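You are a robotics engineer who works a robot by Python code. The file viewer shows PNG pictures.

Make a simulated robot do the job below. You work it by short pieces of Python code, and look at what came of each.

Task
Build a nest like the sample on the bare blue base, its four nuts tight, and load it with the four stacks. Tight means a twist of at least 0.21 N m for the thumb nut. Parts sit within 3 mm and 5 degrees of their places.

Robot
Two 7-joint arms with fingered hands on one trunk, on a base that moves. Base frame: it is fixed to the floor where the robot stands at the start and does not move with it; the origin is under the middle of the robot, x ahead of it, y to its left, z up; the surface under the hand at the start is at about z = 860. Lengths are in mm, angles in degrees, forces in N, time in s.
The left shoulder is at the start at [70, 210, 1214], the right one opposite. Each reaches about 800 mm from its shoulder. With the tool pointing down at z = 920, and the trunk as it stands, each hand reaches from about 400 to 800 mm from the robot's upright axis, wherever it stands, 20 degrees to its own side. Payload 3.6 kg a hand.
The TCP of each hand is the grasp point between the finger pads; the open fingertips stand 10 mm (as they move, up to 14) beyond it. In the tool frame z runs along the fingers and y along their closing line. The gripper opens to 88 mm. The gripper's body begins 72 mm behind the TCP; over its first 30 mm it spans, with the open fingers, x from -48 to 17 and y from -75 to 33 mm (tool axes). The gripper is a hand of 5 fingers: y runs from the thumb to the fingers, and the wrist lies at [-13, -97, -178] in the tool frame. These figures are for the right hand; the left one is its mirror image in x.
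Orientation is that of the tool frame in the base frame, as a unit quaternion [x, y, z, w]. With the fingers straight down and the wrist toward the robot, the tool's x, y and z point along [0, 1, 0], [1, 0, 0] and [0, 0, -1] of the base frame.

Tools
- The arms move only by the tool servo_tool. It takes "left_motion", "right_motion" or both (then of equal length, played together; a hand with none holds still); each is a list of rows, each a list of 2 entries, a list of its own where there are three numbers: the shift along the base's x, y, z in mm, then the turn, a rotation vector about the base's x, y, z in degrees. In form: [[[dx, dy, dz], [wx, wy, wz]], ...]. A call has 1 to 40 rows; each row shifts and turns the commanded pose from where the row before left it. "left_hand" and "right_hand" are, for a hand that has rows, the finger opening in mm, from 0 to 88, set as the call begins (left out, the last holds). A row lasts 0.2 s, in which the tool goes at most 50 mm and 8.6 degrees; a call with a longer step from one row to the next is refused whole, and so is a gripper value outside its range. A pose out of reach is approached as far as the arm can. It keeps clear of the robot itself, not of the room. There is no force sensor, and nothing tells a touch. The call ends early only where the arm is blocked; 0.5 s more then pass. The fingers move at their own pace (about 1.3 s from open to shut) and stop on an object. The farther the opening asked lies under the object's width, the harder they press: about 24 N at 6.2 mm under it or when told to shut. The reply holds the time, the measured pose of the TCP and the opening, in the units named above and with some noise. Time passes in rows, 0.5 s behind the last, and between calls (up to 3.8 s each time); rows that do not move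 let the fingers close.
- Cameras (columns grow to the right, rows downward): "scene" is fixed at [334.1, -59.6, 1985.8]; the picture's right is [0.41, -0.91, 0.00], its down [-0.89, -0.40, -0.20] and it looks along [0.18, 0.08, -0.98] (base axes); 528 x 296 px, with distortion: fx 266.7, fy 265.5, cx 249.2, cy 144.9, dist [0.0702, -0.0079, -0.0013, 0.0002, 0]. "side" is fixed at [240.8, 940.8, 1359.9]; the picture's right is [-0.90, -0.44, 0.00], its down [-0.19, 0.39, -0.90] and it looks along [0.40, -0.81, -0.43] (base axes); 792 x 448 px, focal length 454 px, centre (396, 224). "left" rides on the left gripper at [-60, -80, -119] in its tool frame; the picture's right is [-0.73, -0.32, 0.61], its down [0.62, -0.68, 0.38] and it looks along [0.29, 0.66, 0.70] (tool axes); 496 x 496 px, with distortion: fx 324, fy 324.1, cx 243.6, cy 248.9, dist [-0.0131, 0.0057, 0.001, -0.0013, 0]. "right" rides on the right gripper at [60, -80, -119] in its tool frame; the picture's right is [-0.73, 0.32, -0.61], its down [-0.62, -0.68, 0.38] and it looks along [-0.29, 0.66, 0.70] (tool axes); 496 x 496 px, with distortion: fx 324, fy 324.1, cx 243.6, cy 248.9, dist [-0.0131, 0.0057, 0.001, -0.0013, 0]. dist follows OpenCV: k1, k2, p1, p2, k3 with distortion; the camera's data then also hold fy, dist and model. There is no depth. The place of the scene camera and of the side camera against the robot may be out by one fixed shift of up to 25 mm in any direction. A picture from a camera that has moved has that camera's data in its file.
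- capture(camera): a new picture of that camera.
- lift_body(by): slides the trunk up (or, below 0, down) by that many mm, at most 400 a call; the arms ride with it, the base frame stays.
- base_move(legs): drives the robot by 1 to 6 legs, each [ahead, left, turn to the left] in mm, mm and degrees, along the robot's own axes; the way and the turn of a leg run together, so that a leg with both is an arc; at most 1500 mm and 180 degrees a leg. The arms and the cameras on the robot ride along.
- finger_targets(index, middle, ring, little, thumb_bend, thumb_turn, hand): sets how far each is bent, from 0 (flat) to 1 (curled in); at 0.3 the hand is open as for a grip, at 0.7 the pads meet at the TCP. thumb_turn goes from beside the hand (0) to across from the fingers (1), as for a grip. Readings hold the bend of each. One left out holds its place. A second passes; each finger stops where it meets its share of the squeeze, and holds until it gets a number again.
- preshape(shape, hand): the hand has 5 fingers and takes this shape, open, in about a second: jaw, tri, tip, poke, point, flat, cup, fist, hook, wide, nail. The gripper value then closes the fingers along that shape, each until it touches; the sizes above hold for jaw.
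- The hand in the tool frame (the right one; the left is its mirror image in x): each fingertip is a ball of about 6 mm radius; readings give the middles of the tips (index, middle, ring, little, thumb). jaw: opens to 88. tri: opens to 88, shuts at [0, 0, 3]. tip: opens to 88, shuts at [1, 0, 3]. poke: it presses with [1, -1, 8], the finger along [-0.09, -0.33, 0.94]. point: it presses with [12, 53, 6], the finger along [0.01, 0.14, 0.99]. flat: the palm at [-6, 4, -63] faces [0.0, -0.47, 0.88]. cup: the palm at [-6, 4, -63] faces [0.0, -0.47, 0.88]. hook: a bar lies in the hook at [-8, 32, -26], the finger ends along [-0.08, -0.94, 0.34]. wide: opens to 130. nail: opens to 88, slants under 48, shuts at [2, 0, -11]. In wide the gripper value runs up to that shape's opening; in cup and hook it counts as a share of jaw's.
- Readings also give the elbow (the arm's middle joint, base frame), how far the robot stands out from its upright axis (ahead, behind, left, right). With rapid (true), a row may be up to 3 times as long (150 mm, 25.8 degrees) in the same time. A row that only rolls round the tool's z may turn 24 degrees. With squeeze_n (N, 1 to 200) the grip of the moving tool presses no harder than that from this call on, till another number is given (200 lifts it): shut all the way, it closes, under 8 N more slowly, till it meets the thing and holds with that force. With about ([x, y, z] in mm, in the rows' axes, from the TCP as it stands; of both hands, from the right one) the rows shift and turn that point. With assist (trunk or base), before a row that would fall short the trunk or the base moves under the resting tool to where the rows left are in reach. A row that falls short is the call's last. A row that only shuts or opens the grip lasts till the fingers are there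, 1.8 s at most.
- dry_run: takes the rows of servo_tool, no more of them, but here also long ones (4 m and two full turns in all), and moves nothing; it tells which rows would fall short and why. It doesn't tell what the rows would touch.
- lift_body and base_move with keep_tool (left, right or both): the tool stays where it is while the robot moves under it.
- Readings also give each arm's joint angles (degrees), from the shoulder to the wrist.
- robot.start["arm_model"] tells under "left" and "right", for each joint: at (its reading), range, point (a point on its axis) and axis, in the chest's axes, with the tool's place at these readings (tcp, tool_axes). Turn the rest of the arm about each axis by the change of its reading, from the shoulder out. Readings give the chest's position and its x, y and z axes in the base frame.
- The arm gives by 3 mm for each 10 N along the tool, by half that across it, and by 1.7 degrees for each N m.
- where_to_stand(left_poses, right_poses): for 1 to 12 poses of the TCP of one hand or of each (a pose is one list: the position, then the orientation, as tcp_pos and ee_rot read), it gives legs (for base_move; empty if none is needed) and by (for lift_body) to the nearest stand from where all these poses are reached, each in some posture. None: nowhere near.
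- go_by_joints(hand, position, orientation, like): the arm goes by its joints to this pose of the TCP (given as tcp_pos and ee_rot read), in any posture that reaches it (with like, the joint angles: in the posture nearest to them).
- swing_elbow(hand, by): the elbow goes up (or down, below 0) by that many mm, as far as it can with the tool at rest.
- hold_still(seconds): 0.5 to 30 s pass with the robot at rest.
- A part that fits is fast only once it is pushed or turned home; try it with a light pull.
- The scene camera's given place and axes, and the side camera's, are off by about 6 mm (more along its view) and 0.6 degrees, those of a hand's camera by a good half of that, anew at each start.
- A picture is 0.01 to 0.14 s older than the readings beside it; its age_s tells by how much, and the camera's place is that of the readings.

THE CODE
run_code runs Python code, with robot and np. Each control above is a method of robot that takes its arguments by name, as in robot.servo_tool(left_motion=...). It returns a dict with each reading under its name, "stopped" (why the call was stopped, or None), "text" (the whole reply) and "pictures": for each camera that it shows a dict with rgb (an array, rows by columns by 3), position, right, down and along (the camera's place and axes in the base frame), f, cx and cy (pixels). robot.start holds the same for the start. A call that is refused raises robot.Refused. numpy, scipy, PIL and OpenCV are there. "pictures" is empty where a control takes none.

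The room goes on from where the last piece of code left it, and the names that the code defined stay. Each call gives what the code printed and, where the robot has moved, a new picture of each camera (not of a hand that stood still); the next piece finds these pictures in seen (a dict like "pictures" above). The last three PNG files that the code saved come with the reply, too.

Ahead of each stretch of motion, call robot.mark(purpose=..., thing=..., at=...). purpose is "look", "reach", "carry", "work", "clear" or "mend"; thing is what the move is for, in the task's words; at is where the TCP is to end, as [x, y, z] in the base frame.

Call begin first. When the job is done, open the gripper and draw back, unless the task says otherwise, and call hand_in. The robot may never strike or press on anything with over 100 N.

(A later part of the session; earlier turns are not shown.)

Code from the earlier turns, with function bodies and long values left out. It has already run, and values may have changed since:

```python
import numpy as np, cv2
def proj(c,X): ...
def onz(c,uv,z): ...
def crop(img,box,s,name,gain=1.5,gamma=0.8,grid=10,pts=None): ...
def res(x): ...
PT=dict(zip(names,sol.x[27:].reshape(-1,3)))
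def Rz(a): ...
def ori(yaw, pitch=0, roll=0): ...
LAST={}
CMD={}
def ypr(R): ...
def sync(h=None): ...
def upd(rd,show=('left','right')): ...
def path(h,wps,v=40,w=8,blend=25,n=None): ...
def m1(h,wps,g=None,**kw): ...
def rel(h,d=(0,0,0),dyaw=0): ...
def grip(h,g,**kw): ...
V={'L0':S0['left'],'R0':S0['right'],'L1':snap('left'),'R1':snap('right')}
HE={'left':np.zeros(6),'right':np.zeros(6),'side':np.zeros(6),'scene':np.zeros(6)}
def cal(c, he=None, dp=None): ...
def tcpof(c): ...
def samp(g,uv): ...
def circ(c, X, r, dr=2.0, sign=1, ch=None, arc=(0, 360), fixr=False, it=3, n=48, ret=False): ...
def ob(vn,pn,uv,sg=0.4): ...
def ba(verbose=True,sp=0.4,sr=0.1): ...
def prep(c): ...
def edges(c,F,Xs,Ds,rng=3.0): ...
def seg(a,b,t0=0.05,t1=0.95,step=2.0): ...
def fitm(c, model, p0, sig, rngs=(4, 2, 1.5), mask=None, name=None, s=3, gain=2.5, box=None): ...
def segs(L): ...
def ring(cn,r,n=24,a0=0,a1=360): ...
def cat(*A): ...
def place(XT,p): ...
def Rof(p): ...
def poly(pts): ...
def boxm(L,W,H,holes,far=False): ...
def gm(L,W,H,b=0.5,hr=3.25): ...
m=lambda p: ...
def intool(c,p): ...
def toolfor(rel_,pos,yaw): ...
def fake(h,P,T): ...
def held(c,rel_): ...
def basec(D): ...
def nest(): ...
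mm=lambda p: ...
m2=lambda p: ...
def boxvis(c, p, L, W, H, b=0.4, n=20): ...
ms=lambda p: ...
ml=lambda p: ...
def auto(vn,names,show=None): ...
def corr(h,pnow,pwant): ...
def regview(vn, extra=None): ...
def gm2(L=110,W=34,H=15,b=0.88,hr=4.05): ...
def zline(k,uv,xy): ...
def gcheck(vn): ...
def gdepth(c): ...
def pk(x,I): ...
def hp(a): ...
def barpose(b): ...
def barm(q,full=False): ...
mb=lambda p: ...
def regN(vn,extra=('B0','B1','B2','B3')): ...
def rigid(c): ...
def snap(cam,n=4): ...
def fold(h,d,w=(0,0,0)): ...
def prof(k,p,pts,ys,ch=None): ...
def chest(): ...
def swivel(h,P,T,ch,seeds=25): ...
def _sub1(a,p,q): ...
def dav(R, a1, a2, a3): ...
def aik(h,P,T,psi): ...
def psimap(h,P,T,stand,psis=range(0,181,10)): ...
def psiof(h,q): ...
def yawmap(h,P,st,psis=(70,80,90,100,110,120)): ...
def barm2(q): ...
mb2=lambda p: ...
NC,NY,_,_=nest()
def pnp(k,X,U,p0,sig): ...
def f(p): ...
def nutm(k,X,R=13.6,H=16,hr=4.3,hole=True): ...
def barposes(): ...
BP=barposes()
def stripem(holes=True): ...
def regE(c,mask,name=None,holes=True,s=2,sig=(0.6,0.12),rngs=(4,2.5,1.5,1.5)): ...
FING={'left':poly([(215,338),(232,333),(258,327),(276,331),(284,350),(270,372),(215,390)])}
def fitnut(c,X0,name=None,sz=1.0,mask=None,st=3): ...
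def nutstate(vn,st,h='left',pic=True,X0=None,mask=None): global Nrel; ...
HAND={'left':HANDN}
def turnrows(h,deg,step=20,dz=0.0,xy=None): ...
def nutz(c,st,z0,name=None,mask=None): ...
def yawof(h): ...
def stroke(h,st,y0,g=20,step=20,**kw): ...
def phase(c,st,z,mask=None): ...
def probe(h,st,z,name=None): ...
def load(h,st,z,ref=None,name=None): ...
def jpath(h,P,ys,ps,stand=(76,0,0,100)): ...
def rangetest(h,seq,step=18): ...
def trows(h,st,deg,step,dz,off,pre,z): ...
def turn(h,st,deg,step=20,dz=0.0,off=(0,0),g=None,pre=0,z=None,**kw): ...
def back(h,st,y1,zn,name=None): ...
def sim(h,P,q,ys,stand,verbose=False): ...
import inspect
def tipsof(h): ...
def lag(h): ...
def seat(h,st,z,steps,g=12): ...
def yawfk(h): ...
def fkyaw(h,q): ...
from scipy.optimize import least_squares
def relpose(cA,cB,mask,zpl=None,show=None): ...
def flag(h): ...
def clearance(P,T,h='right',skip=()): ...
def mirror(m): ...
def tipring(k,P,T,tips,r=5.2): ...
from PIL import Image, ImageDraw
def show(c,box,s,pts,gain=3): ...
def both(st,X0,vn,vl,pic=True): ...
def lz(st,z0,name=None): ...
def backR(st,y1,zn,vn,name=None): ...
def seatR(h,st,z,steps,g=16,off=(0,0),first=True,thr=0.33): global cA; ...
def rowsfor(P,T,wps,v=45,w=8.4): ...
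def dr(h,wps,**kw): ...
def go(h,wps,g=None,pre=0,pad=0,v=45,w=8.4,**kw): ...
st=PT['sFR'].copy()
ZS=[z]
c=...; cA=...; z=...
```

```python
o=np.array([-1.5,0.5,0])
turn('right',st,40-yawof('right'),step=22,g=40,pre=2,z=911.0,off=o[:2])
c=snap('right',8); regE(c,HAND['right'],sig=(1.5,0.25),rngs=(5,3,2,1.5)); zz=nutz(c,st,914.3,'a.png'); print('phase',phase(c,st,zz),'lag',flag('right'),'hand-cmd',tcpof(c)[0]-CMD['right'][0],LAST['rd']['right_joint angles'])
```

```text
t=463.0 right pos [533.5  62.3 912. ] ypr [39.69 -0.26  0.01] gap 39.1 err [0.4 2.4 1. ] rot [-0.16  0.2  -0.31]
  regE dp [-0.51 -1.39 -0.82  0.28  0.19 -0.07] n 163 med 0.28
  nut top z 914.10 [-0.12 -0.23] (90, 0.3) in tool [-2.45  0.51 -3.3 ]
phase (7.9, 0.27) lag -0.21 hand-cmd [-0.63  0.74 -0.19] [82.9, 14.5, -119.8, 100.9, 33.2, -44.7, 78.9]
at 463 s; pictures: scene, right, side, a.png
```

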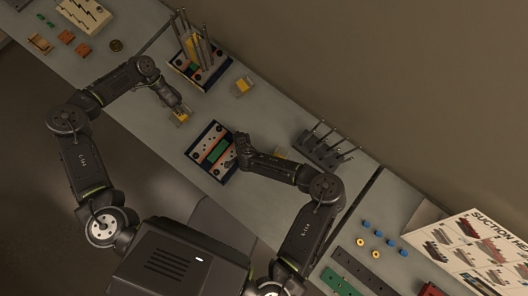

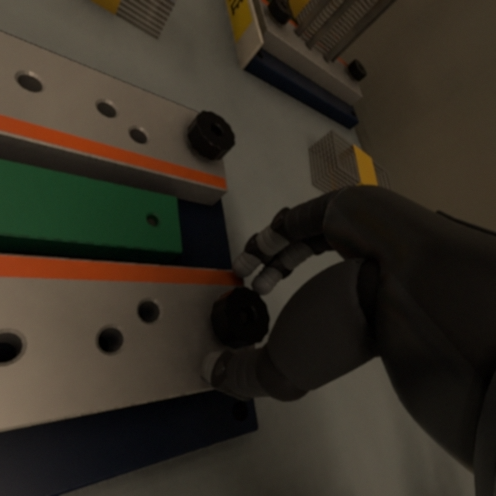

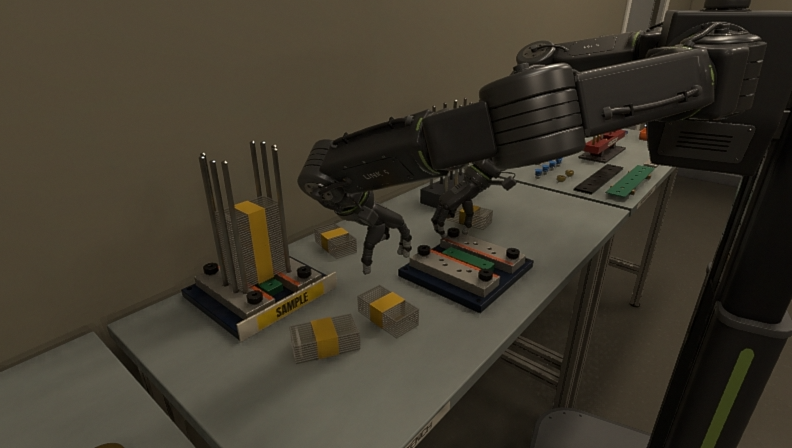

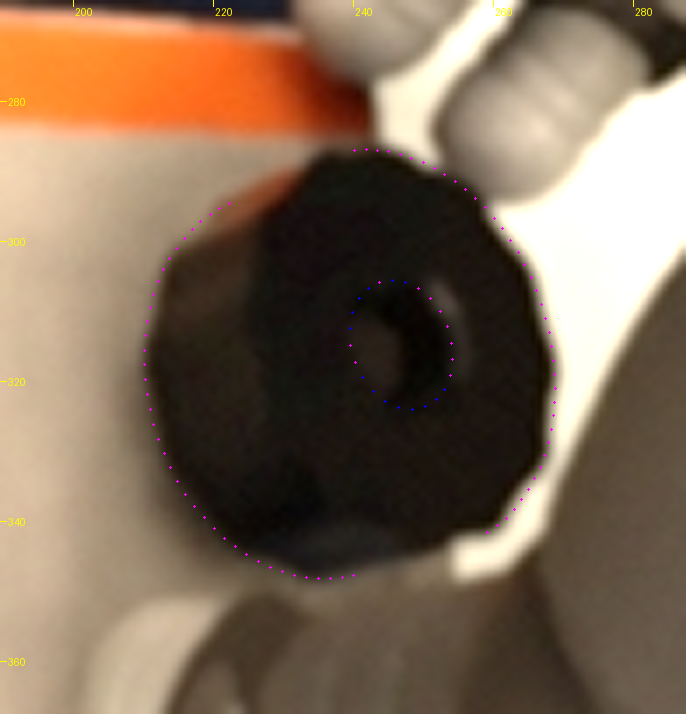

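```python
fold('right',[-0.55,0.65,0])
print(seatR('right',st,914.2,[-14,-13,-12],g=12,off=o[:2],thr=0.55))
```

```text
t=464.9 right pos [532.7  61.4 910.5] ypr [26.56 -0.06  0.1 ] gap 20.2 err [-0.6  1.2 -0.5] rot [0.06 0.1  0.56]
  regE dp [-0.08  0.54 -1.15  0.19  0.22 -0.02] n 147 med 0.28
  >> yaw 26 lag 0.56 phase (6.0, 0.26) rel 10.0 [[6.9, 14.4, 1.8], [-9.4, 16.8, 2.7], [-2.6, -16.0, 1.6]] hand-st [-3.27  2.33  2.02]
True
at 465 s; pictures: scene, right, side
```

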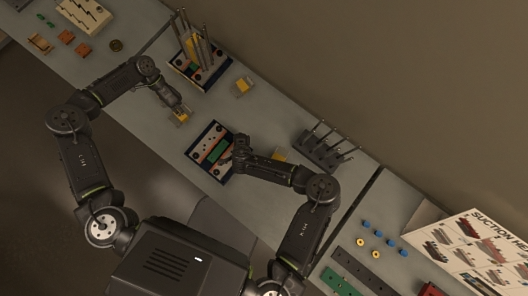

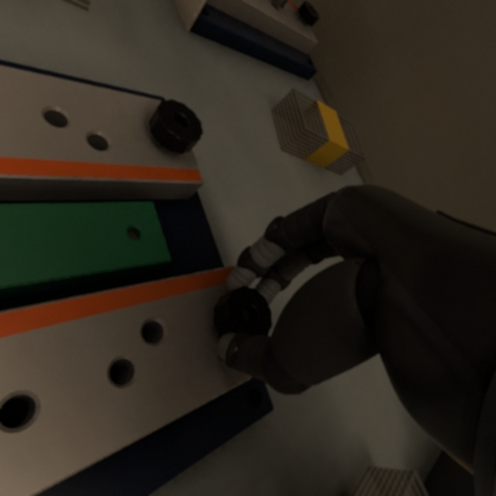

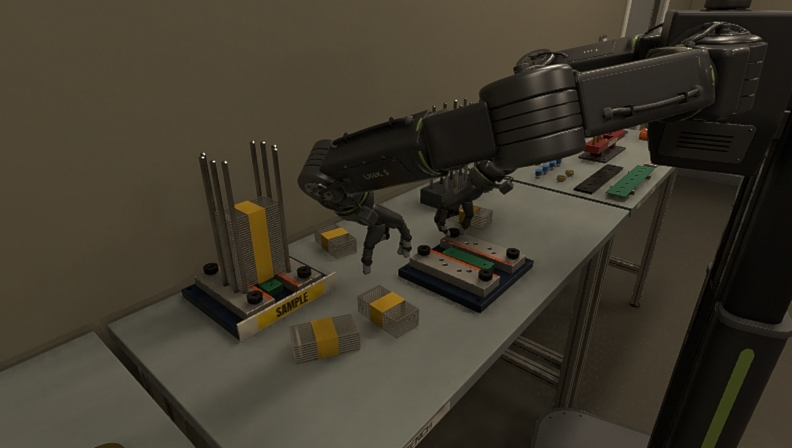

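```python
cA1=cA
print(seatR('right',st,914.2,[-10],g=12,off=o[:2],first=False,thr=0.55))
robot.mark(purpose='clear',thing='far-right thumb nut',at=[float(st[0]),float(st[1]),911.0])
rd=grip('right',44); print(tipsof('right'),'FK lag',flag('right'))
cB=snap('right',8); regE(cB,HAND['right'],sig=(1.5,0.25),rngs=(5,3,2,1.5)); zz=nutz(cB,st,914.2,'a.png'); print(phase(cB,st,zz))
y=relpose(cA,cB,HAND['right']); F=-np.r_[y[:2],0]/0.15; r=(tcpof(cA)[0]-st)/1000; print('tau',-y[5]/1.7, -y[5]/1.7+r[0]*F[1]-r[1]*F[0])
```

```text
t=465.8 right pos [532.9  61.8 910.6] ypr [16.51 -0.09 -0.07] gap 19.9 err [-0.7  1.4 -0.3] rot [-0.09  0.07  0.51]
  regE dp [-1.25 -1.27 -0.74  0.34  0.2  -0.01] n 144 med 0.28
  >> yaw 16 lag 0.57 phase (3.5, 0.24) rel 17.5 [[8.2, 13.8, 1.8], [-8.2, 17.4, 2.9], [-5.5, -14.7, 0.5]] hand-st [-2.77  2.84  1.73]
True
t=467.6 right pos [533.5  58.9 911.7] ypr [15.85 -0.21 -0.3 ] gap 43.8 err [-0.1 -1.5  0.8] rot [-0.34  0.12 -0.15]
 tips [[6.7, 28.1, 3.0], [-7.6, 27.7, 3.4], [-20.7, -5.9, -46.9], [-30.3, -7.0, -51.9], [0.8, -27.5, 3.1]]
[[6.7, 28.1, 3.0], [-7.6, 27.7, 3.4], [0.8, -27.5, 3.1]] FK lag -0.07
  regE dp [-0.29 -0.56 -1.15  0.46  0.18  0.02] n 141 med 0.3
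  nut top z 914.40 [ 0.01 -0.02] (91, 0.3) in tool [-0.57  1.44 -3.05]
(3.7, 0.29)
B-A [ 1.23 -2.74  0.19 -0.07 -0.04 -0.67] sd [0.02 0.03 0.08 0.05 0.01 0.01] n 95 med 0.126
tau 0.3927741944933785 0.3656530393584857
at 468 s; pictures: scene, right, side, a.png
```

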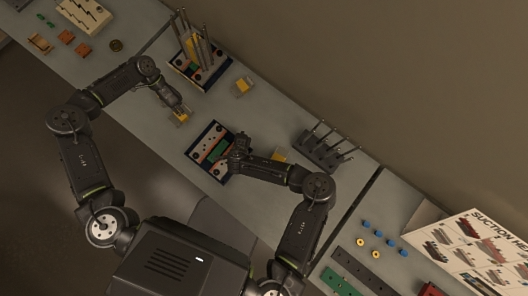

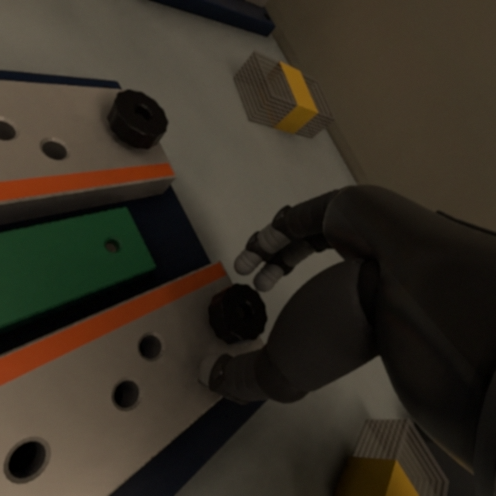

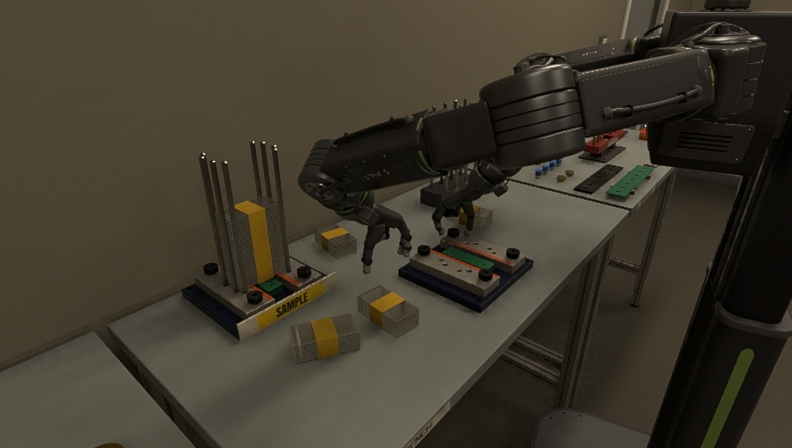

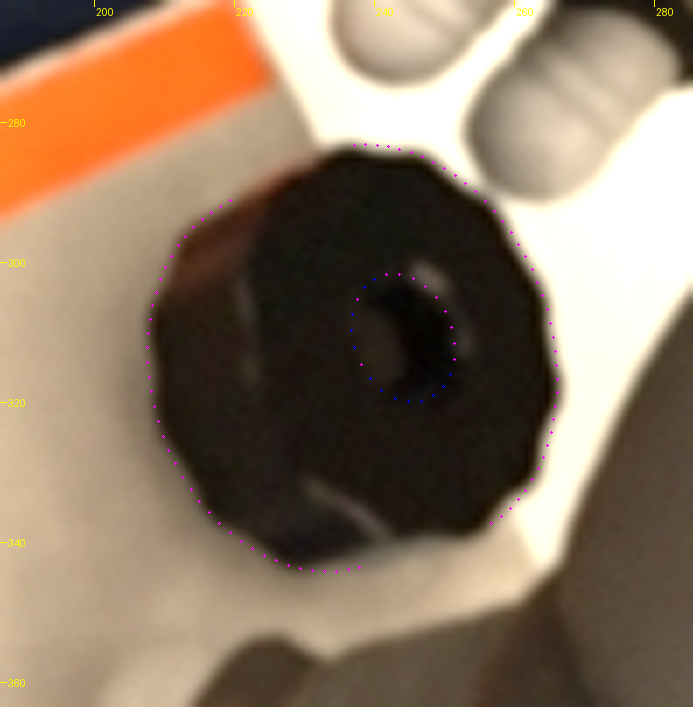

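```python
print(LAST['rd']['chest position'],LAST['rd']['trunk travel left (down, up)'])
cN,ny,lu,lv=nest(); print(cN,ny,NY,lu,lv,BP)
def N(u,v,z): return np.r_[(cN+Rz(NY)@np.array([u,v,0]))[:2],z]
HO={}
for b in 'RL':
    for nm,(x,y) in dict(c1=(-7.06,-33.6),e1=(3.9,-17),e2=(3.9,17),c2=(-7.06,33.6)).items():
        p=BP[b]; X=np.array(p[:3])+Rof(p)@np.array([x,y,0]); d=Rz(NY).T@(X-cN); key=b+('n' if d[0]<0 else 'f')+nm[0]; HO[key]=np.r_[X[:2],897.8]; print(key,X.round(2),d.round(2))
stn=(76,0,0,183)
print('left',[psimap('left',[552,351,985],ori(y),stn) for y in (-110,-100,-90)])
for nm,P in (('N0',[640,-175,1120]),('N0up',[640,-175,1175]),('F0up',[688,-187,1175]),('N3up',[602,-320,1175]),('F3up',[651,-332,1175]),('Rnc',np.r_[HO['Rnc'][:2],1175]),('Rnc low',np.r_[HO['Rnc'][:2],1128]),('Rfc',np.r_[HO['Rfc'][:2],1175]),('Lnc',np.r_[HO['Lnc'][:2],1175]),('Lfe',np.r_[HO['Lfe'][:2],1175])):
    print(nm); yawmap('right',P,stn,psis=(90,105,120))
```

```text
[79.6, 2.4, 1290.8] [-824.0, 116.0]
[476.26 130.63 909.37] -14.301349206531434 -14.301349206531434 148.11996728651908 109.88433503934031 {'R': array([ 462.69,   77.39,  897.8 , -104.3 ,    0.  ,    0.  ]), 'L': array([489.82, 183.87, 897.8 ,  75.7 ,   0.  ,   0.  ])}
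Rnc [431.88  92.53 897.8 ] [-33.59 -47.88 -11.57]
Rne [445.25  77.81 897.8 ] [-16.99 -58.84 -11.57]
Rfe [478.2   69.41 897.8 ] [ 17.01 -58.84 -11.57]
Rfc [496.99  75.93 897.8 ] [ 33.61 -47.88 -11.57]
Lfc [520.64 168.73 897.8 ] [ 33.59  47.88 -11.57]
Lfe [507.26 183.45 897.8 ] [ 16.99  58.84 -11.57]
Lne [474.31 191.85 897.8 ] [-17.01  58.84 -11.57]
Lnc [455.52 185.33 897.8 ] [-33.61  47.88 -11.57]
left ['6666666666-----3311', '666666666------3311', '6666666--------3311']
N0
     psi 90 6666666+++++++++++++666666   6666
     psi 105 666666+++++++++++++++66666   6666
     psi 120 6666+++++++++++++---++6666   6666
N0up
     psi 90 66666666++++++++++++6666666666666
     psi 105 666666+++++++++++++++666666666666
     psi 120 66666++++++++++++---+666666666666
F0up
     psi 90 6666666++++++++++++66            
     psi 105 666666+++++++++++++66            
     psi 120 6666++++++++++++---+6            
N3up
     psi 90 666666+++++++++++++66666666666666
     psi 105 66666+++++++++++++++6666666666666
     psi 120 666++FFFFFFFFFFF++-+6666666666666
F3up
     psi 90 666666++++++++++++666         666
     psi 105 6666++++++++++++++666         666
     psi 120 666+++++FFFFF+++--+66         666
Rnc
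     psi 90 6666666666666++++++++++++66666666
     psi 105 666666666666+++++++++++++++666666
     psi 120 6666666666+++++++++++-----++66666
Rnc low
     psi 90 6666666666666+++++++++++++6666666
     psi 105 66666666666++++++++++++++++666666
     psi 120 666666666+++++++++++++----++66666
Rfc
     psi 90 666666666666++++++++++++666666666
     psi 105 6666666666+++++++++++++++66666666
     psi 120 666666666+++++++++++----++6666666
Lnc
     psi 90 6666666666666++++++++++++666666  
     psi 105 66666666666++++++++++++++666666  
     psi 120 666666666+++++++++++++--++66666  
Lfe
     psi 90  66666666666++++++++++++66       
     psi 105  666666666++++++++++++++66       
     psi 120  66666666++++++++++++--++6
at 468 s; pictures: none, as the robot has not moved
```

```python
for tr in (77,130,183):
    for zz in (985,1020):
      for ps in (100,115,130):
        o=aik('left',np.array([552-76,351,zz-1214-tr]),ori(-110),ps); print(tr,zz,ps,[x[1].round().tolist() for x in o if x[1][1]<95][:2])
print(LAST['rd']['left_joint angles'],psiof('left',LAST['rd']['left_joint angles']),robot.start['arm_model']['left']['range'])
```

```text
77 985 100 [[77.0, 60.0, -95.0, 70.0, -54.0, 82.0, 72.0], [77.0, 60.0, -95.0, 70.0, 126.0, -82.0, -108.0]]
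77 985 115 [[93.0, 57.0, -121.0, 70.0, -40.0, 75.0, 66.0], [93.0, 57.0, -121.0, 70.0, 140.0, -75.0, -114.0]]
77 985 130 [[103.0, 51.0, -142.0, 70.0, 154.0, -70.0, -122.0], [103.0, 51.0, -142.0, 70.0, -26.0, 70.0, 58.0]]
77 1020 100 [[84.0, 61.0, -99.0, 73.0, -52.0, 84.0, 75.0], [84.0, 61.0, -99.0, 73.0, 128.0, -84.0, -105.0]]
77 1020 115 [[100.0, 58.0, -125.0, 73.0, -39.0, 77.0, 68.0], [100.0, 58.0, -125.0, 73.0, 141.0, -77.0, -112.0]]
77 1020 130 [[111.0, 52.0, -146.0, 73.0, 155.0, -72.0, -120.0], [111.0, 52.0, -146.0, 73.0, -25.0, 72.0, 60.0]]
130 985 100 [[69.0, 56.0, -91.0, 64.0, -56.0, 79.0, 68.0], [69.0, 56.0, -91.0, 64.0, 124.0, -79.0, -112.0]]
130 985 115 [[82.0, 54.0, -114.0, 64.0, -42.0, 73.0, 62.0], [82.0, 54.0, -114.0, 64.0, 138.0, -73.0, -118.0]]
130 985 130 [[92.0, 50.0, -135.0, 64.0, -27.0, 69.0, 55.0], [92.0, 50.0, -135.0, 64.0, 153.0, -69.0, -125.0]]
130 1020 100 [[74.0, 59.0, -94.0, 68.0, -54.0, 81.0, 71.0], [74.0, 59.0, -94.0, 68.0, 126.0, -81.0, -109.0]]
130 1020 115 [[89.0, 56.0, -119.0, 68.0, -41.0, 74.0, 65.0], [89.0, 56.0, -119.0, 68.0, 139.0, -74.0, -115.0]]
130 1020 130 [[100.0, 51.0, -140.0, 68.0, 154.0, -70.0, -123.0], [100.0, 51.0, -140.0, 68.0, -26.0, 70.0, 57.0]]
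183 985 100 [[61.0, 50.0, -87.0, 54.0, -57.0, 78.0, 62.0], [61.0, 50.0, -87.0, 54.0, 123.0, -78.0, -118.0]]
183 985 115 [[72.0, 49.0, -109.0, 54.0, -43.0, 73.0, 57.0], [72.0, 49.0, -109.0, 54.0, 137.0, -73.0, -123.0]]
183 985 130 [[80.0, 46.0, -129.0, 54.0, -28.0, 68.0, 51.0], [80.0, 46.0, -129.0, 54.0, 152.0, -68.0, -129.0]]
183 1020 100 [[66.0, 54.0, -89.0, 61.0, -56.0, 79.0, 66.0], [66.0, 54.0, -89.0, 61.0, 124.0, -79.0, -114.0]]
183 1020 115 [[78.0, 53.0, -112.0, 61.0, -42.0, 73.0, 61.0], [78.0, 53.0, -112.0, 61.0, 138.0, -73.0, -119.0]]
183 1020 130 [[88.0, 49.0, -133.0, 61.0, -27.0, 68.0, 54.0], [88.0, 49.0, -133.0, 61.0, 153.0, -68.0, -126.0]]
[86.0, 59.4, -108.6, 70.9, 133.1, -78.3, -110.6] 107.26026593298768 [[-66.0, 170.0], [-23.0, 147.0], [-147.0, 147.0], [2.0, 144.0], [-164.0, 164.0], [-81.0, 81.0], [-172.0, 172.0]]
at 468 s; pictures: none, as the robot has not moved
```

```python
robot.mark(purpose='reach',thing='first rod',at=[639.8,-174.6,1118])
rd=robot.lift_body(by=110,keep_tool='left'); upd(rd); print(rd['text'])
fold('right',[0,0,110])
```

```text
t=470.0 left pos [554.6 351.9 984.6] ypr [-110.04    0.36   -0.05] gap 67.9 err [ 2.6  0.9 -0.4] rot [-0.32  0.17 -0.04]
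t=470.0 right pos [ 534.2   60.1 1021.2] ypr [15.85 -0.21 -0.3 ] gap 43.5 err [  0.6  -0.3 110.3] rot [-0.34  0.12 -0.15]
time: 470.0
left_tcp_pos: [554.6, 351.9, 984.6]
left_ee_rot: [0.985, -0.174, -0.001, 0.003]
left_finger_gap: 67.9
left_shape: tri
left_bend: [0.39, 0.39, 0.95, 0.96, 0.39, 0.99]
left_fingertips: [[-7.5, 41.4, 3.5], [8.7, 41.1, 3.1], [20.9, -5.4, -47.2], [31.0, -6.3, -52.6], [-0.4, -42.0, 1.6]]
left_joint angles: [71.5, 49.9, -108.7, 54.9, 137.3, -72.3, -123.1]
left_elbow: [350.0, 427.6, 1317.8]
right_tcp_pos: [534.2, 60.1, 1021.2]
right_ee_rot: [0.603, 0.798, -0.003, 0.001]
right_finger_gap: 43.5
right_shape: tri
right_bend: [0.5, 0.5, 0.95, 0.96, 0.52, 1.0]
right_fingertips: [[6.7, 28.1, 3.0], [-7.6, 27.7, 3.4], [-20.7, -5.9, -46.9], [-30.3, -7.0, -51.9], [0.8, -27.5, 3.1]]
right_joint angles: [78.2, 11.3, -114.7, 101.4, 31.4, -65.9, 97.3]
right_elbow: [445.3, -245.8, 1322.3]
trunk travel left (down, up): [-934.0, 6.0]
robot x, y, heading: [74.0, 3.0, -0.2]
stands out: [576.0, 267.0, 506.0, 304.0]
chest position: [79.9, 2.6, 1398.9]
chest axes: [[1.0, 0.0, -0.0032], [0.0, 1.0, -0.0014], [0.0032, 0.0014, 1.0]]
at 470 s; pictures: scene, right, side
```

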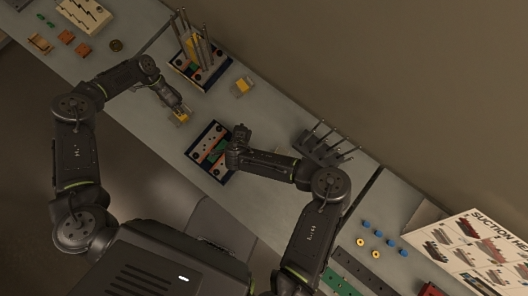

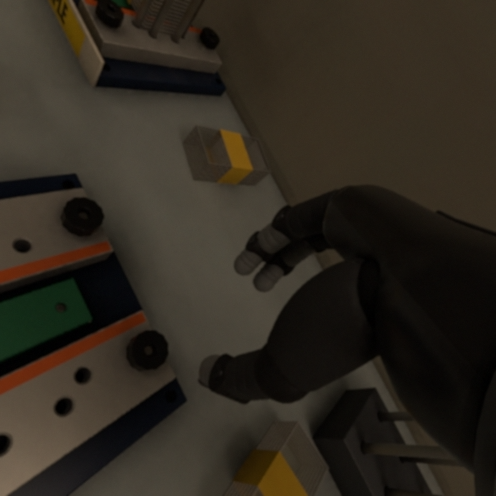

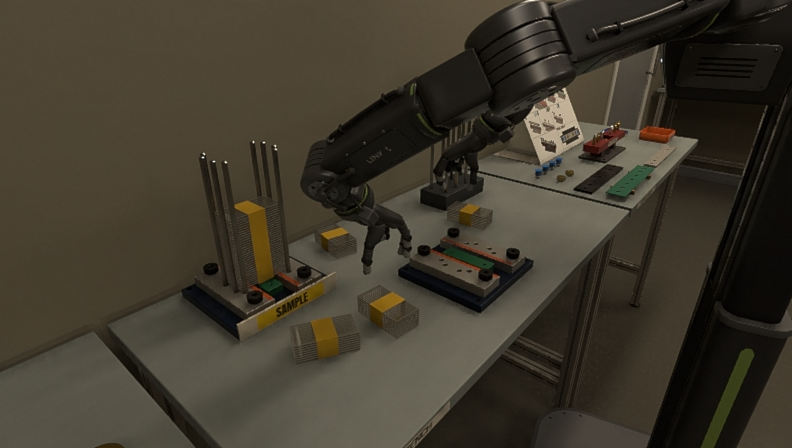

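```python
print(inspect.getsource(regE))
V['R16']=snap('right',8)
import types
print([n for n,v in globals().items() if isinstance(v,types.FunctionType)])
```

```text
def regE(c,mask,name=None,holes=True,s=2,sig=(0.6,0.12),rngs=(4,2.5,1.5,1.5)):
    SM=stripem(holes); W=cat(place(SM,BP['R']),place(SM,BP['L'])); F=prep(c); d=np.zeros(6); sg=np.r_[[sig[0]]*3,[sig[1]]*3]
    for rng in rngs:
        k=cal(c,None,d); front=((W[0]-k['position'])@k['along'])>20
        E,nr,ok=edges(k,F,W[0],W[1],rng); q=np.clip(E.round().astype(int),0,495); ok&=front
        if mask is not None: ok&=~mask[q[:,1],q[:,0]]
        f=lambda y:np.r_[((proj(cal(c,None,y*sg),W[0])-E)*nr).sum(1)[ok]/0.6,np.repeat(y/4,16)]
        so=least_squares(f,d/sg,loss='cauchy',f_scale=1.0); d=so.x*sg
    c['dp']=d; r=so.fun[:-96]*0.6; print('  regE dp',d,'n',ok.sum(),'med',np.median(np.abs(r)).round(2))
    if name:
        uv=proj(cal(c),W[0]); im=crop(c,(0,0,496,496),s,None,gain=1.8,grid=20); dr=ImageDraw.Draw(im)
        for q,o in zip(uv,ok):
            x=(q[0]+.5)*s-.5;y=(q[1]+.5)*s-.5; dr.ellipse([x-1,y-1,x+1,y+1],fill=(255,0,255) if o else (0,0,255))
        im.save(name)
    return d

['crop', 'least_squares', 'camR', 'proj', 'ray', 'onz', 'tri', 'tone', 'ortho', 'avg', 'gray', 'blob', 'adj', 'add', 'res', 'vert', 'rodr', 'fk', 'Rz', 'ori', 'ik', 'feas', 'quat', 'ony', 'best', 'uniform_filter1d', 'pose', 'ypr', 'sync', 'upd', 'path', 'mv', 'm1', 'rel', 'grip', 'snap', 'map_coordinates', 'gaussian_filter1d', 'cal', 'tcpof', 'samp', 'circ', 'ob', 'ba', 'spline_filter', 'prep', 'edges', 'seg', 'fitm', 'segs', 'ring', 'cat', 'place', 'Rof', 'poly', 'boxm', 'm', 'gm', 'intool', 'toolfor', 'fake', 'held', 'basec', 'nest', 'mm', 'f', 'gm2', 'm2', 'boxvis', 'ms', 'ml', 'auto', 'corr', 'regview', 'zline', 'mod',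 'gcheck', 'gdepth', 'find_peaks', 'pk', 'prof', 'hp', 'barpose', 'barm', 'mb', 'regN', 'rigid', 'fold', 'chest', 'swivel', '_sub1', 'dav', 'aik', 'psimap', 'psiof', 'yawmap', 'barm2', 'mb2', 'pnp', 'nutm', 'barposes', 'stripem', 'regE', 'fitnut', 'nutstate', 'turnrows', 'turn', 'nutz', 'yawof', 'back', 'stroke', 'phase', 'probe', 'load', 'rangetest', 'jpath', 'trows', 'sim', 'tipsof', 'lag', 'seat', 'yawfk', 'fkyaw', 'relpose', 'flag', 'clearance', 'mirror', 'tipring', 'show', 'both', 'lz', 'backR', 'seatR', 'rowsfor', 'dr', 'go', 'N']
at 470 s; pictures: none, as the robot has not moved
```

```python
SM=stripem(True); WE=cat(place(SM,BP['R']),place(SM,BP['L']))
names=[n for n in V if n[0]=='R' and 'dp' in V[n]]+['R16']
if 'R6' in names: pass
DATA=[]
import io,contextlib
for n in names:
    c=V[n]
    with contextlib.redirect_stdout(io.StringIO()): d=regE(c,HAND['right'],sig=(1.5,0.25),rngs=(5,3,2,1.5))
    k=cal(c); E,nr,ok=edges(k,prep(c),WE[0],WE[1],1.5); q=np.clip(E.round().astype(int),0,495); ok&=((WE[0]-k['position'])@k['along'])>20; ok&=~HAND['right'][q[:,1],q[:,0]]
    DATA.append((n,c,WE[0][ok],E[ok],nr[ok],d))
print(len(DATA))
he0=HE['right'].copy()
def fj(x):
    he=he0+x[:6]; com=x[6:12]; out=[x[:3]/2.0,x[3:6]/0.4,com[:3]/2.0,com[3:]/0.15]
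    for i,(n,c,X,E,nr,d) in enumerate(DATA):
        y=x[12+6*i:18+6*i]; out+=[((proj(cal(c,he,com+y),X)-E)*nr).sum(1)/0.45/2,y[:3]/0.7,y[3:]/0.1]
    return np.concatenate(out)
x0=np.r_[np.zeros(12),np.concatenate([d[5] for d in DATA])]
from scipy.sparse import lil_matrix
m_=len(fj(x0)); S=lil_matrix((m_,len(x0)),dtype=int); S[:,:12]=1; r0=12
for i,d in enumerate(DATA):
    nn=len(d[2])+6; S[r0:r0+nn,12+6*i:18+6*i]=1; r0+=nn
so=least_squares(fj,x0,loss='soft_l1',f_scale=1.0,jac_sparsity=S,x_scale=np.tile([1,1,1,.2,.2,.2],2+len(DATA)),tr_options=dict(atol=1e-10,btol=1e-10))
Jm=so.jac.toarray(); sd=np.sqrt(np.diag(np.linalg.inv(Jm.T@Jm)))
print('dHE',so.x[:6],'sd',sd[:6]); print('common',so.x[6:12],sd[6:12]); Y=so.x[12:].reshape(-1,6); print('per view sd',Y.std(0))
for d,y in zip(DATA,Y):
    if d[0] in ('R5','R8','R9','R12','R14','R15','R16','Rb3','Ra3','Rc3','Rd3'): print(d[0],round(ypr(tcpof(d[1])[1])[0]),y)
```

```text
numpy/_core/fromnumeric.py:3860: RuntimeWarning: Mean of empty slice.
  return _methods._mean(a, axis=axis, dtype=dtype,
numpy/_core/_methods.py:144: RuntimeWarning: invalid value encountered in scalar divide
  ret = ret.dtype.type(ret / rcount)
37
dHE [ 1.07 -0.03  0.65  0.06 -0.01  0.06] sd [0.3  0.27 1.52 0.06 0.06 0.14]
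common [-0.31 -0.66 -0.62  0.34  0.27 -0.02] [0.18 0.19 1.52 0.07 0.06 0.14]
per view sd [0.65 0.68 0.77 0.02 0.02 0.09]
R5 172 [ 0.89 -0.51 -0.7  -0.    0.01  0.01]
R8 10 [-0.2  -1.56  1.82 -0.05 -0.05  0.08]
R9 176 [-0.52 -0.96 -0.03  0.04  0.02 -0.1 ]
Ra3 176 [-0.4  -0.08 -0.54 -0.    0.02 -0.06]
R12 144 [ 1.83 -0.3  -0.41  0.01 -0.01  0.12]
R14 -8 [ 0.25 -0.05  0.1  -0.    0.01  0.09]
R15 146 [ 0.71  0.13 -0.59 -0.01 -0.    0.07]
Rd3 -14 [ 0.55  1.    1.01  0.02 -0.   -0.01]
Rc3 146 [-0.35 -0.04 -0.77 -0.04 -0.03  0.02]
R16 16 [ 0.81 -1.33  0.2   0.   -0.04 -0.07]
at 470 s; pictures: none, as the robot has not moved
```

```python
HE['right']=he0+np.r_[0.95,0,0.3,so.x[3:6]]; print(HE['right'])
c=snap('right',4); fold('right',tcpof(c)[0]-CMD['right'][0]); print(CMD['right'][0])
t0=PT['tN0']
wp=[(np.array([540,35,1095.]),ori(24)),(np.array([565,-30,1160.]),ori(34)),(np.array([625,-148,1168.]),ori(45)),(np.r_[t0[:2],1152],ori(45),2)]
rd=go('right',wp,g=30); print(rd['right_joint angles'],psiof('right',rd['right_joint angles']))
V['R17']=c=snap('right',8); k=cal(c)
pts=[proj(k,PT[n]) for n in PT if n[0] in 'tf']
crop(c,(0,0,496,496),2,'a.png',gain=2.5,grid=20,pts=pts); crop(c,(190,285,270,365),10,'b.png',gain=3,pts=pts)
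```

```text
[ 2.41  1.4  -0.36  0.18 -0.02  0.09]
[ 533.7    60.04 1021.92]
t=473.3 right pos [ 639.4 -172.9 1149.6] ypr [44.61 -0.3   0.12] gap 30.3 err [-0.4  1.7 -2.4] rot [-0.12  0.3  -0.39]
[100.6, 49.4, -117.6, 97.4, 93.6, -32.9, 1.7] 108.52538996049111
at 473 s; pictures: scene, right, side, a.png, b.png
```

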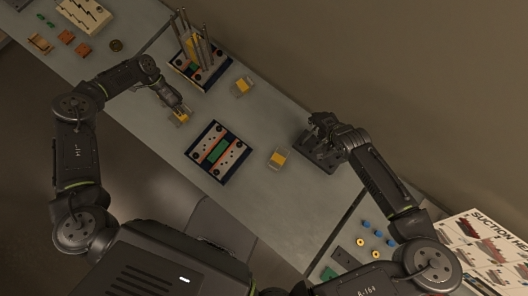

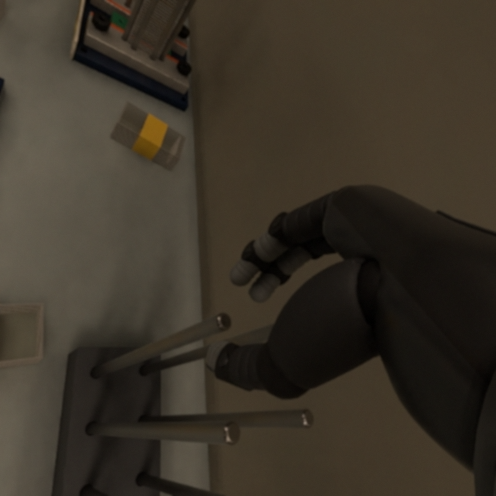

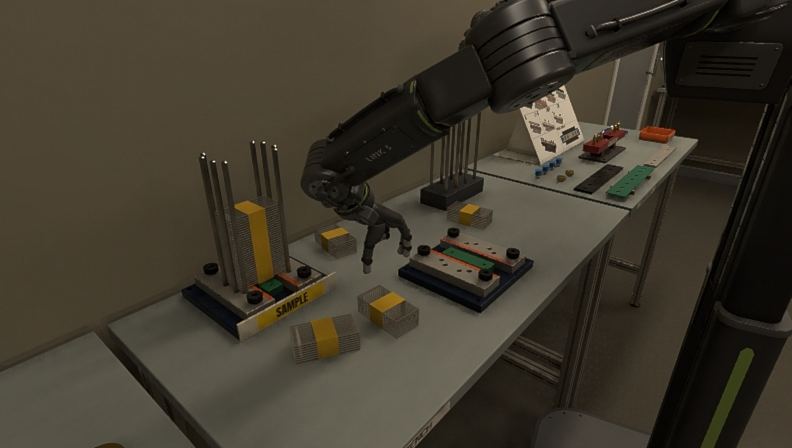

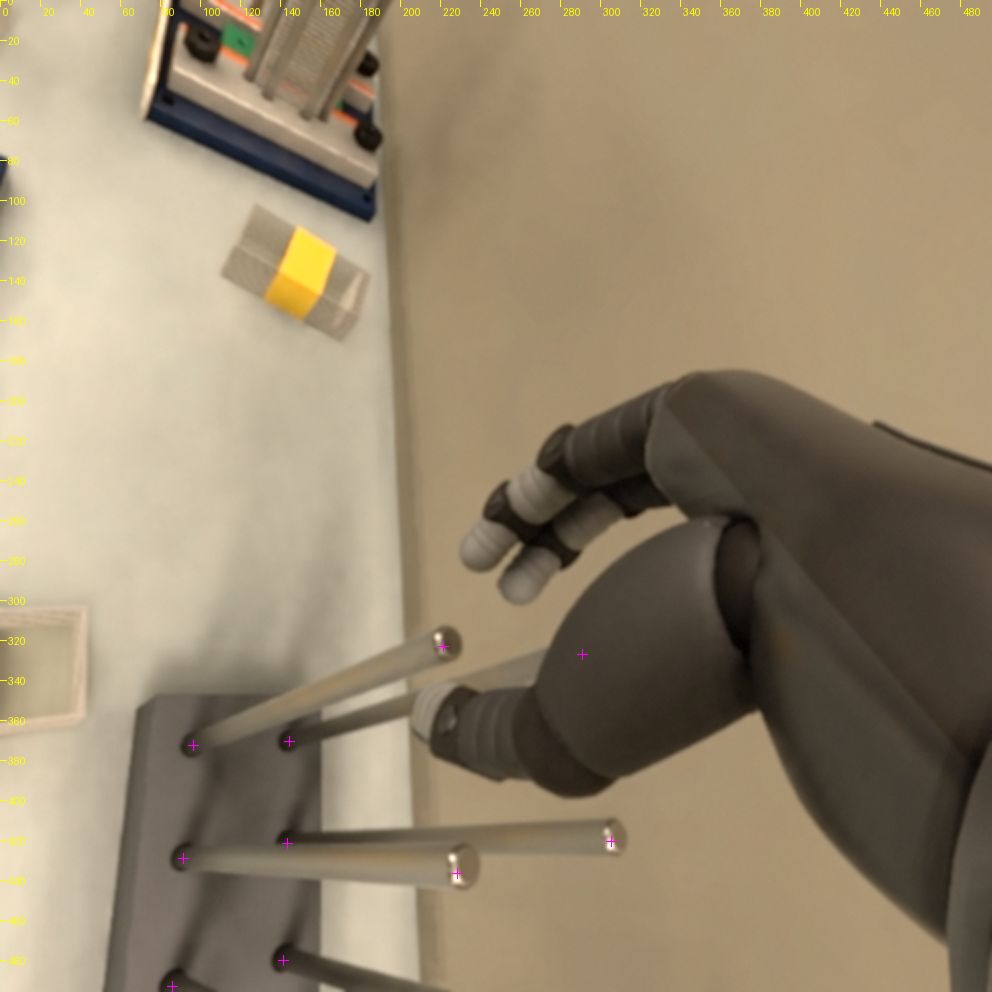

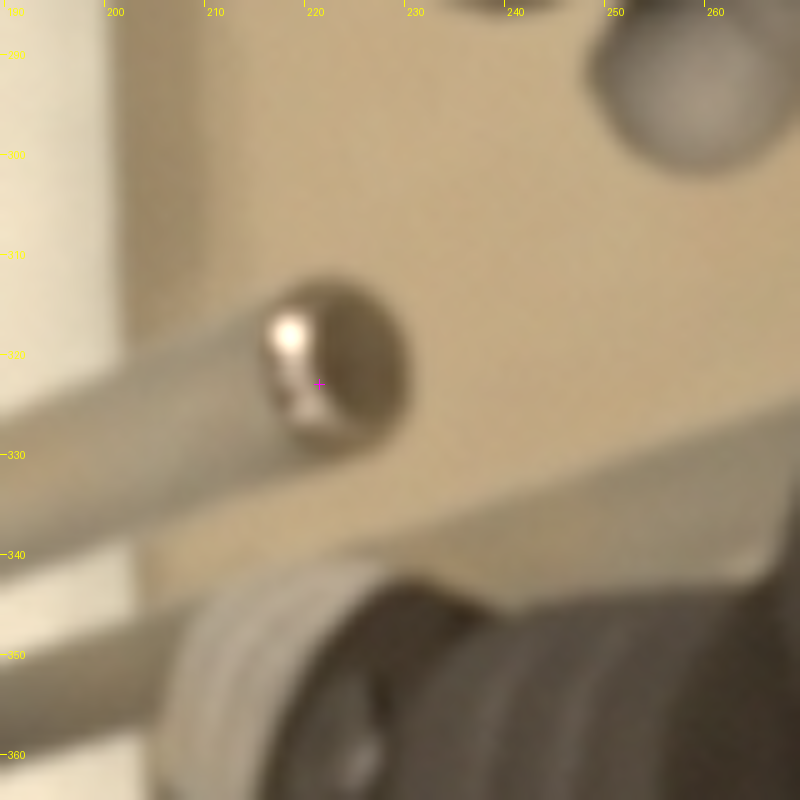

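```python
for nm,uf,ut in (('N0',(96.3,372),(225,321.2)),('N1',(90.5,428.6),(233.5,433)),('F1',(143.5,421.5),(308.3,418.3))):
    f_=onz(k,np.array(uf),904.7); print(nm,f_,zline(k,np.array(ut),f_),onz(k,np.array(ut),1136),PT['t'+nm],PT['f'+nm])
print(tcpof(c)[0]-CMD['right'][0])
def rodm(k,A,B,t0=0.04,t1=0.97,n=40,r=5.0):
    a=(B-A)/np.linalg.norm(B-A); X=A+np.linspace(t0,t1,n)[:,None]*(B-A); d=X-k['position']; d-=np.outer(d@a,a); D=np.linalg.norm(d,axis=1,keepdims=True); d/=D
    nn=np.cross(a,d); s=r/D; cs=np.sqrt(1-s*s)
    return np.r_[X+r*(cs*nn-s*d),X+r*(-cs*nn-s*d)],np.tile(a,(2*n,1))
def rim(k,C,a,r,a0,a1,n=14):
    d=C-k['position']; d-=(d@a)*a; d/=np.linalg.norm(d); nn=np.cross(a,d); th=np.radians(np.linspace(a0,a1,n))[:,None]
    return C+r*(np.cos(th)*d+np.sin(th)*nn),-np.sin(th)*d+np.cos(th)*nn
f_=onz(k,np.array((96.3,372)),904.7)
def mrod(p):
    A=np.array(p[:3]);B=np.r_[p[3:5],904.7]; a=(B-A)/np.linalg.norm(B-A)
    return cat(rodm(k,A,B,0.02,0.95),rim(k,A,a,3.3,-70,70))
r_=fitm(k,mrod,[*f_[:2],1136,*f_[:2]],[1,1,1,1,1],rngs=(3,2,1.5),name='a.png',s=6,gain=3); print(r_)
```

```text
N0 [ 641.44 -174.16  904.7 ] (np.float64(1134.8499999997318), array([-0.1 , -0.19])) [ 640.59 -174.34 1136.  ] [ 639.82 -174.65 1133.82] [ 641.56 -174.81  904.72]
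N1 [ 628.06 -222.68  904.7 ] (np.float64(1136.5999999997302), array([-0. ,  0.7])) [ 628.53 -222.57 1136.  ] [ 626.98 -223.55 1133.7 ] [ 628.94 -223.32  904.68]
F1 [ 677.99 -235.45  904.7 ] (np.float64(1134.3499999997323), array([-0.01,  0.53])) [ 676.43 -234.59 1136.  ] [ 676.14 -235.64 1133.7 ] [ 677.85 -235.62  904.7 ]
[-0.19  0.38 -1.27]
(array([ 642.5 , -173.64, 1133.99,  641.59, -173.97]), array([0.65, 0.11, 0.83, 0.8 , 0.12]), (93, 0.17))
at 473 s; pictures: a.png
```

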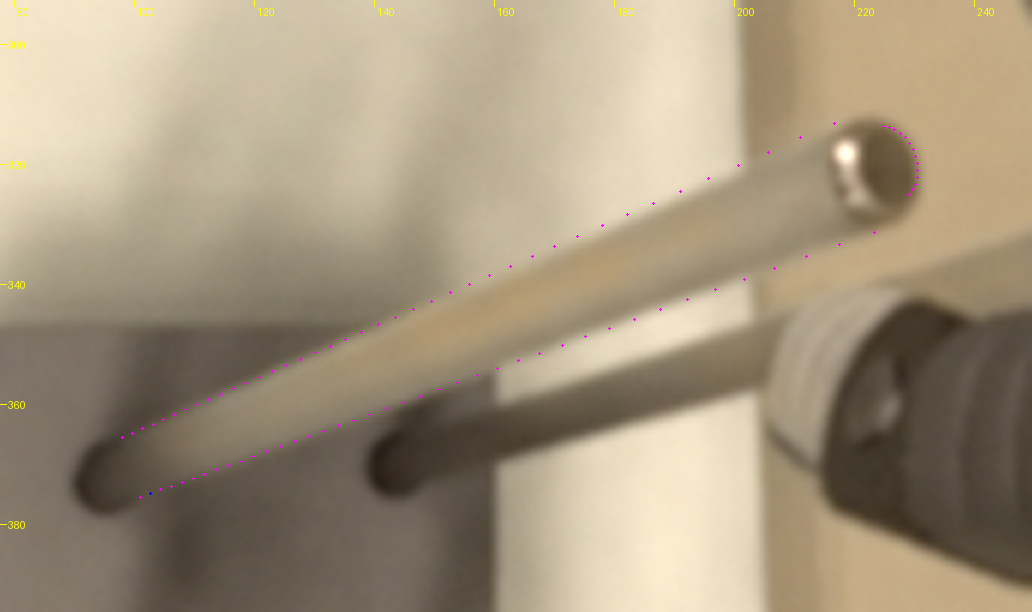

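```python
fold('right',[-0.2,0.4,-1.3]); T=ori(45); Rg=np.array([641.2,-174.1,1118.5])-T@np.array([0,1.2,0])
go('right',[(np.r_[Rg[:2],1140],T,1),(Rg,T,2)])
V['R18']=c0=snap('right',8)
rd=grip('right',0,squeeze_n=12)
V['R19']=c=snap('right',8)
A=show(c0,(190,240,310,380),4,[],gain=3.5); B=show(c,(190,240,310,380),4,[],gain=3.5); W_=Image.new('RGB',(960,560)); W_.paste(A,(0,0)); W_.paste(B,(480,0)); W_.save('a.png')
for cc in (c0,c):
    k=cal(cc); r_=fitm(k,lambda p:rodm(k,np.r_[p[:2],1135],np.r_[p[2:4],904.7],0.15,0.95),[641.2,-174.1,641.4,-174.1],[1,1,.5,.5],rngs=(3,2,1.5),mask=FING['right']); print(r_,tcpof(cc)[0])
```

```text
t=474.3 right pos [ 641.8 -173.7 1119.5] ypr [44.61 -0.3   0.12] gap 30.3 err [1.4 1.2 1. ] rot [-0.12  0.3  -0.39]
t=476.1 right pos [ 642.  -173.8 1119.1] ypr [44.61 -0.3   0.12] gap 3.4 err [1.6 1.1 0.6] rot [-0.12  0.3  -0.39]
 tips [[7.0, 8.1, 3.0], [-7.5, -0.3, 1.1], [-21.3, -5.8, -49.3], [-29.6, -6.9, -52.7], [0.6, -6.3, 1.6]]
(array([ 643.98, -172.82,  641.68, -173.45]), array([0.99, 0.12, 0.47, 0.09]), (78, 0.19)) [ 641.06 -174.08 1118.65]
(array([ 647.3 , -170.35,  641.63, -173.08]), array([1.59, 0.23, 0.48, 0.1 ]), (77, 0.21)) [ 641.4  -174.26 1118.28]
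at 476 s; pictures: scene, right, side, a.png
```

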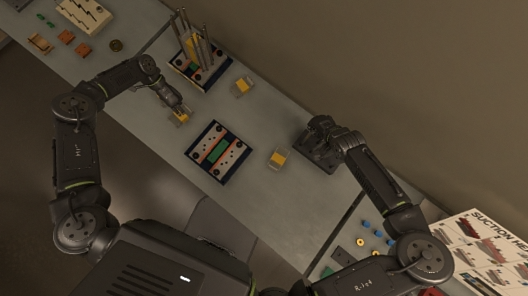

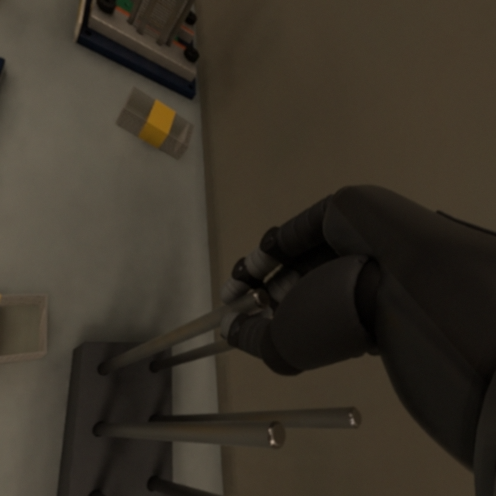

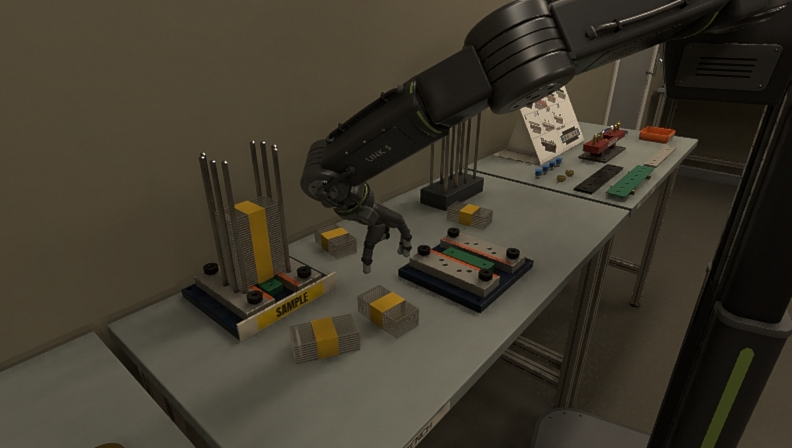

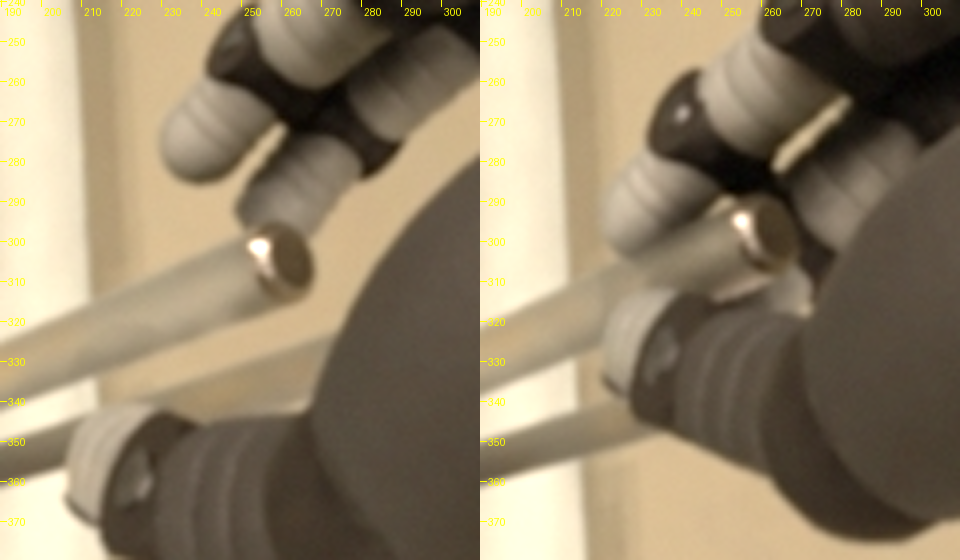

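```python
robot.mark(purpose='carry',thing='first rod',at=[*[float(x) for x in HO['Rnc'][:2]],1130])
P0=CMD['right'][0]
go('right',[(P0+[0,0,6],T,1),(P0+[0,0,48],T,3),(P0+[0,0,58],T,1)])
V['R20']=c=snap('right',8); print(c['tips'][[0,1,4]].tolist())
A=show(V['R19'],(200,260,300,360),5,[],gain=3.5); B=show(c,(200,260,300,360),5,[],gain=3.5); C=show(c,(60,330,160,430),5,[],gain=3.5); W_=Image.new('RGB',(1000,1000)); W_.paste(A,(0,0)); W_.paste(B,(500,0)); W_.paste(C,(0,500)); W_.save('a.png')
cs=snap('side',8); crop(cs,(400,80,520,220),6,'b.png',gain=2.5)
```

```text
t=477.7 right pos [ 641.1 -174.4 1177.4] ypr [45.08  0.06  0.15] gap 0.0 err [0.7 0.5 0.9] rot [0.15 0.06 0.08]
[[6.7, 8.2, 3.7], [-7.7, -1.5, 1.6], [0.9, -6.5, 2.0]]
at 478 s; pictures: scene, right, side, a.png, b.png
```

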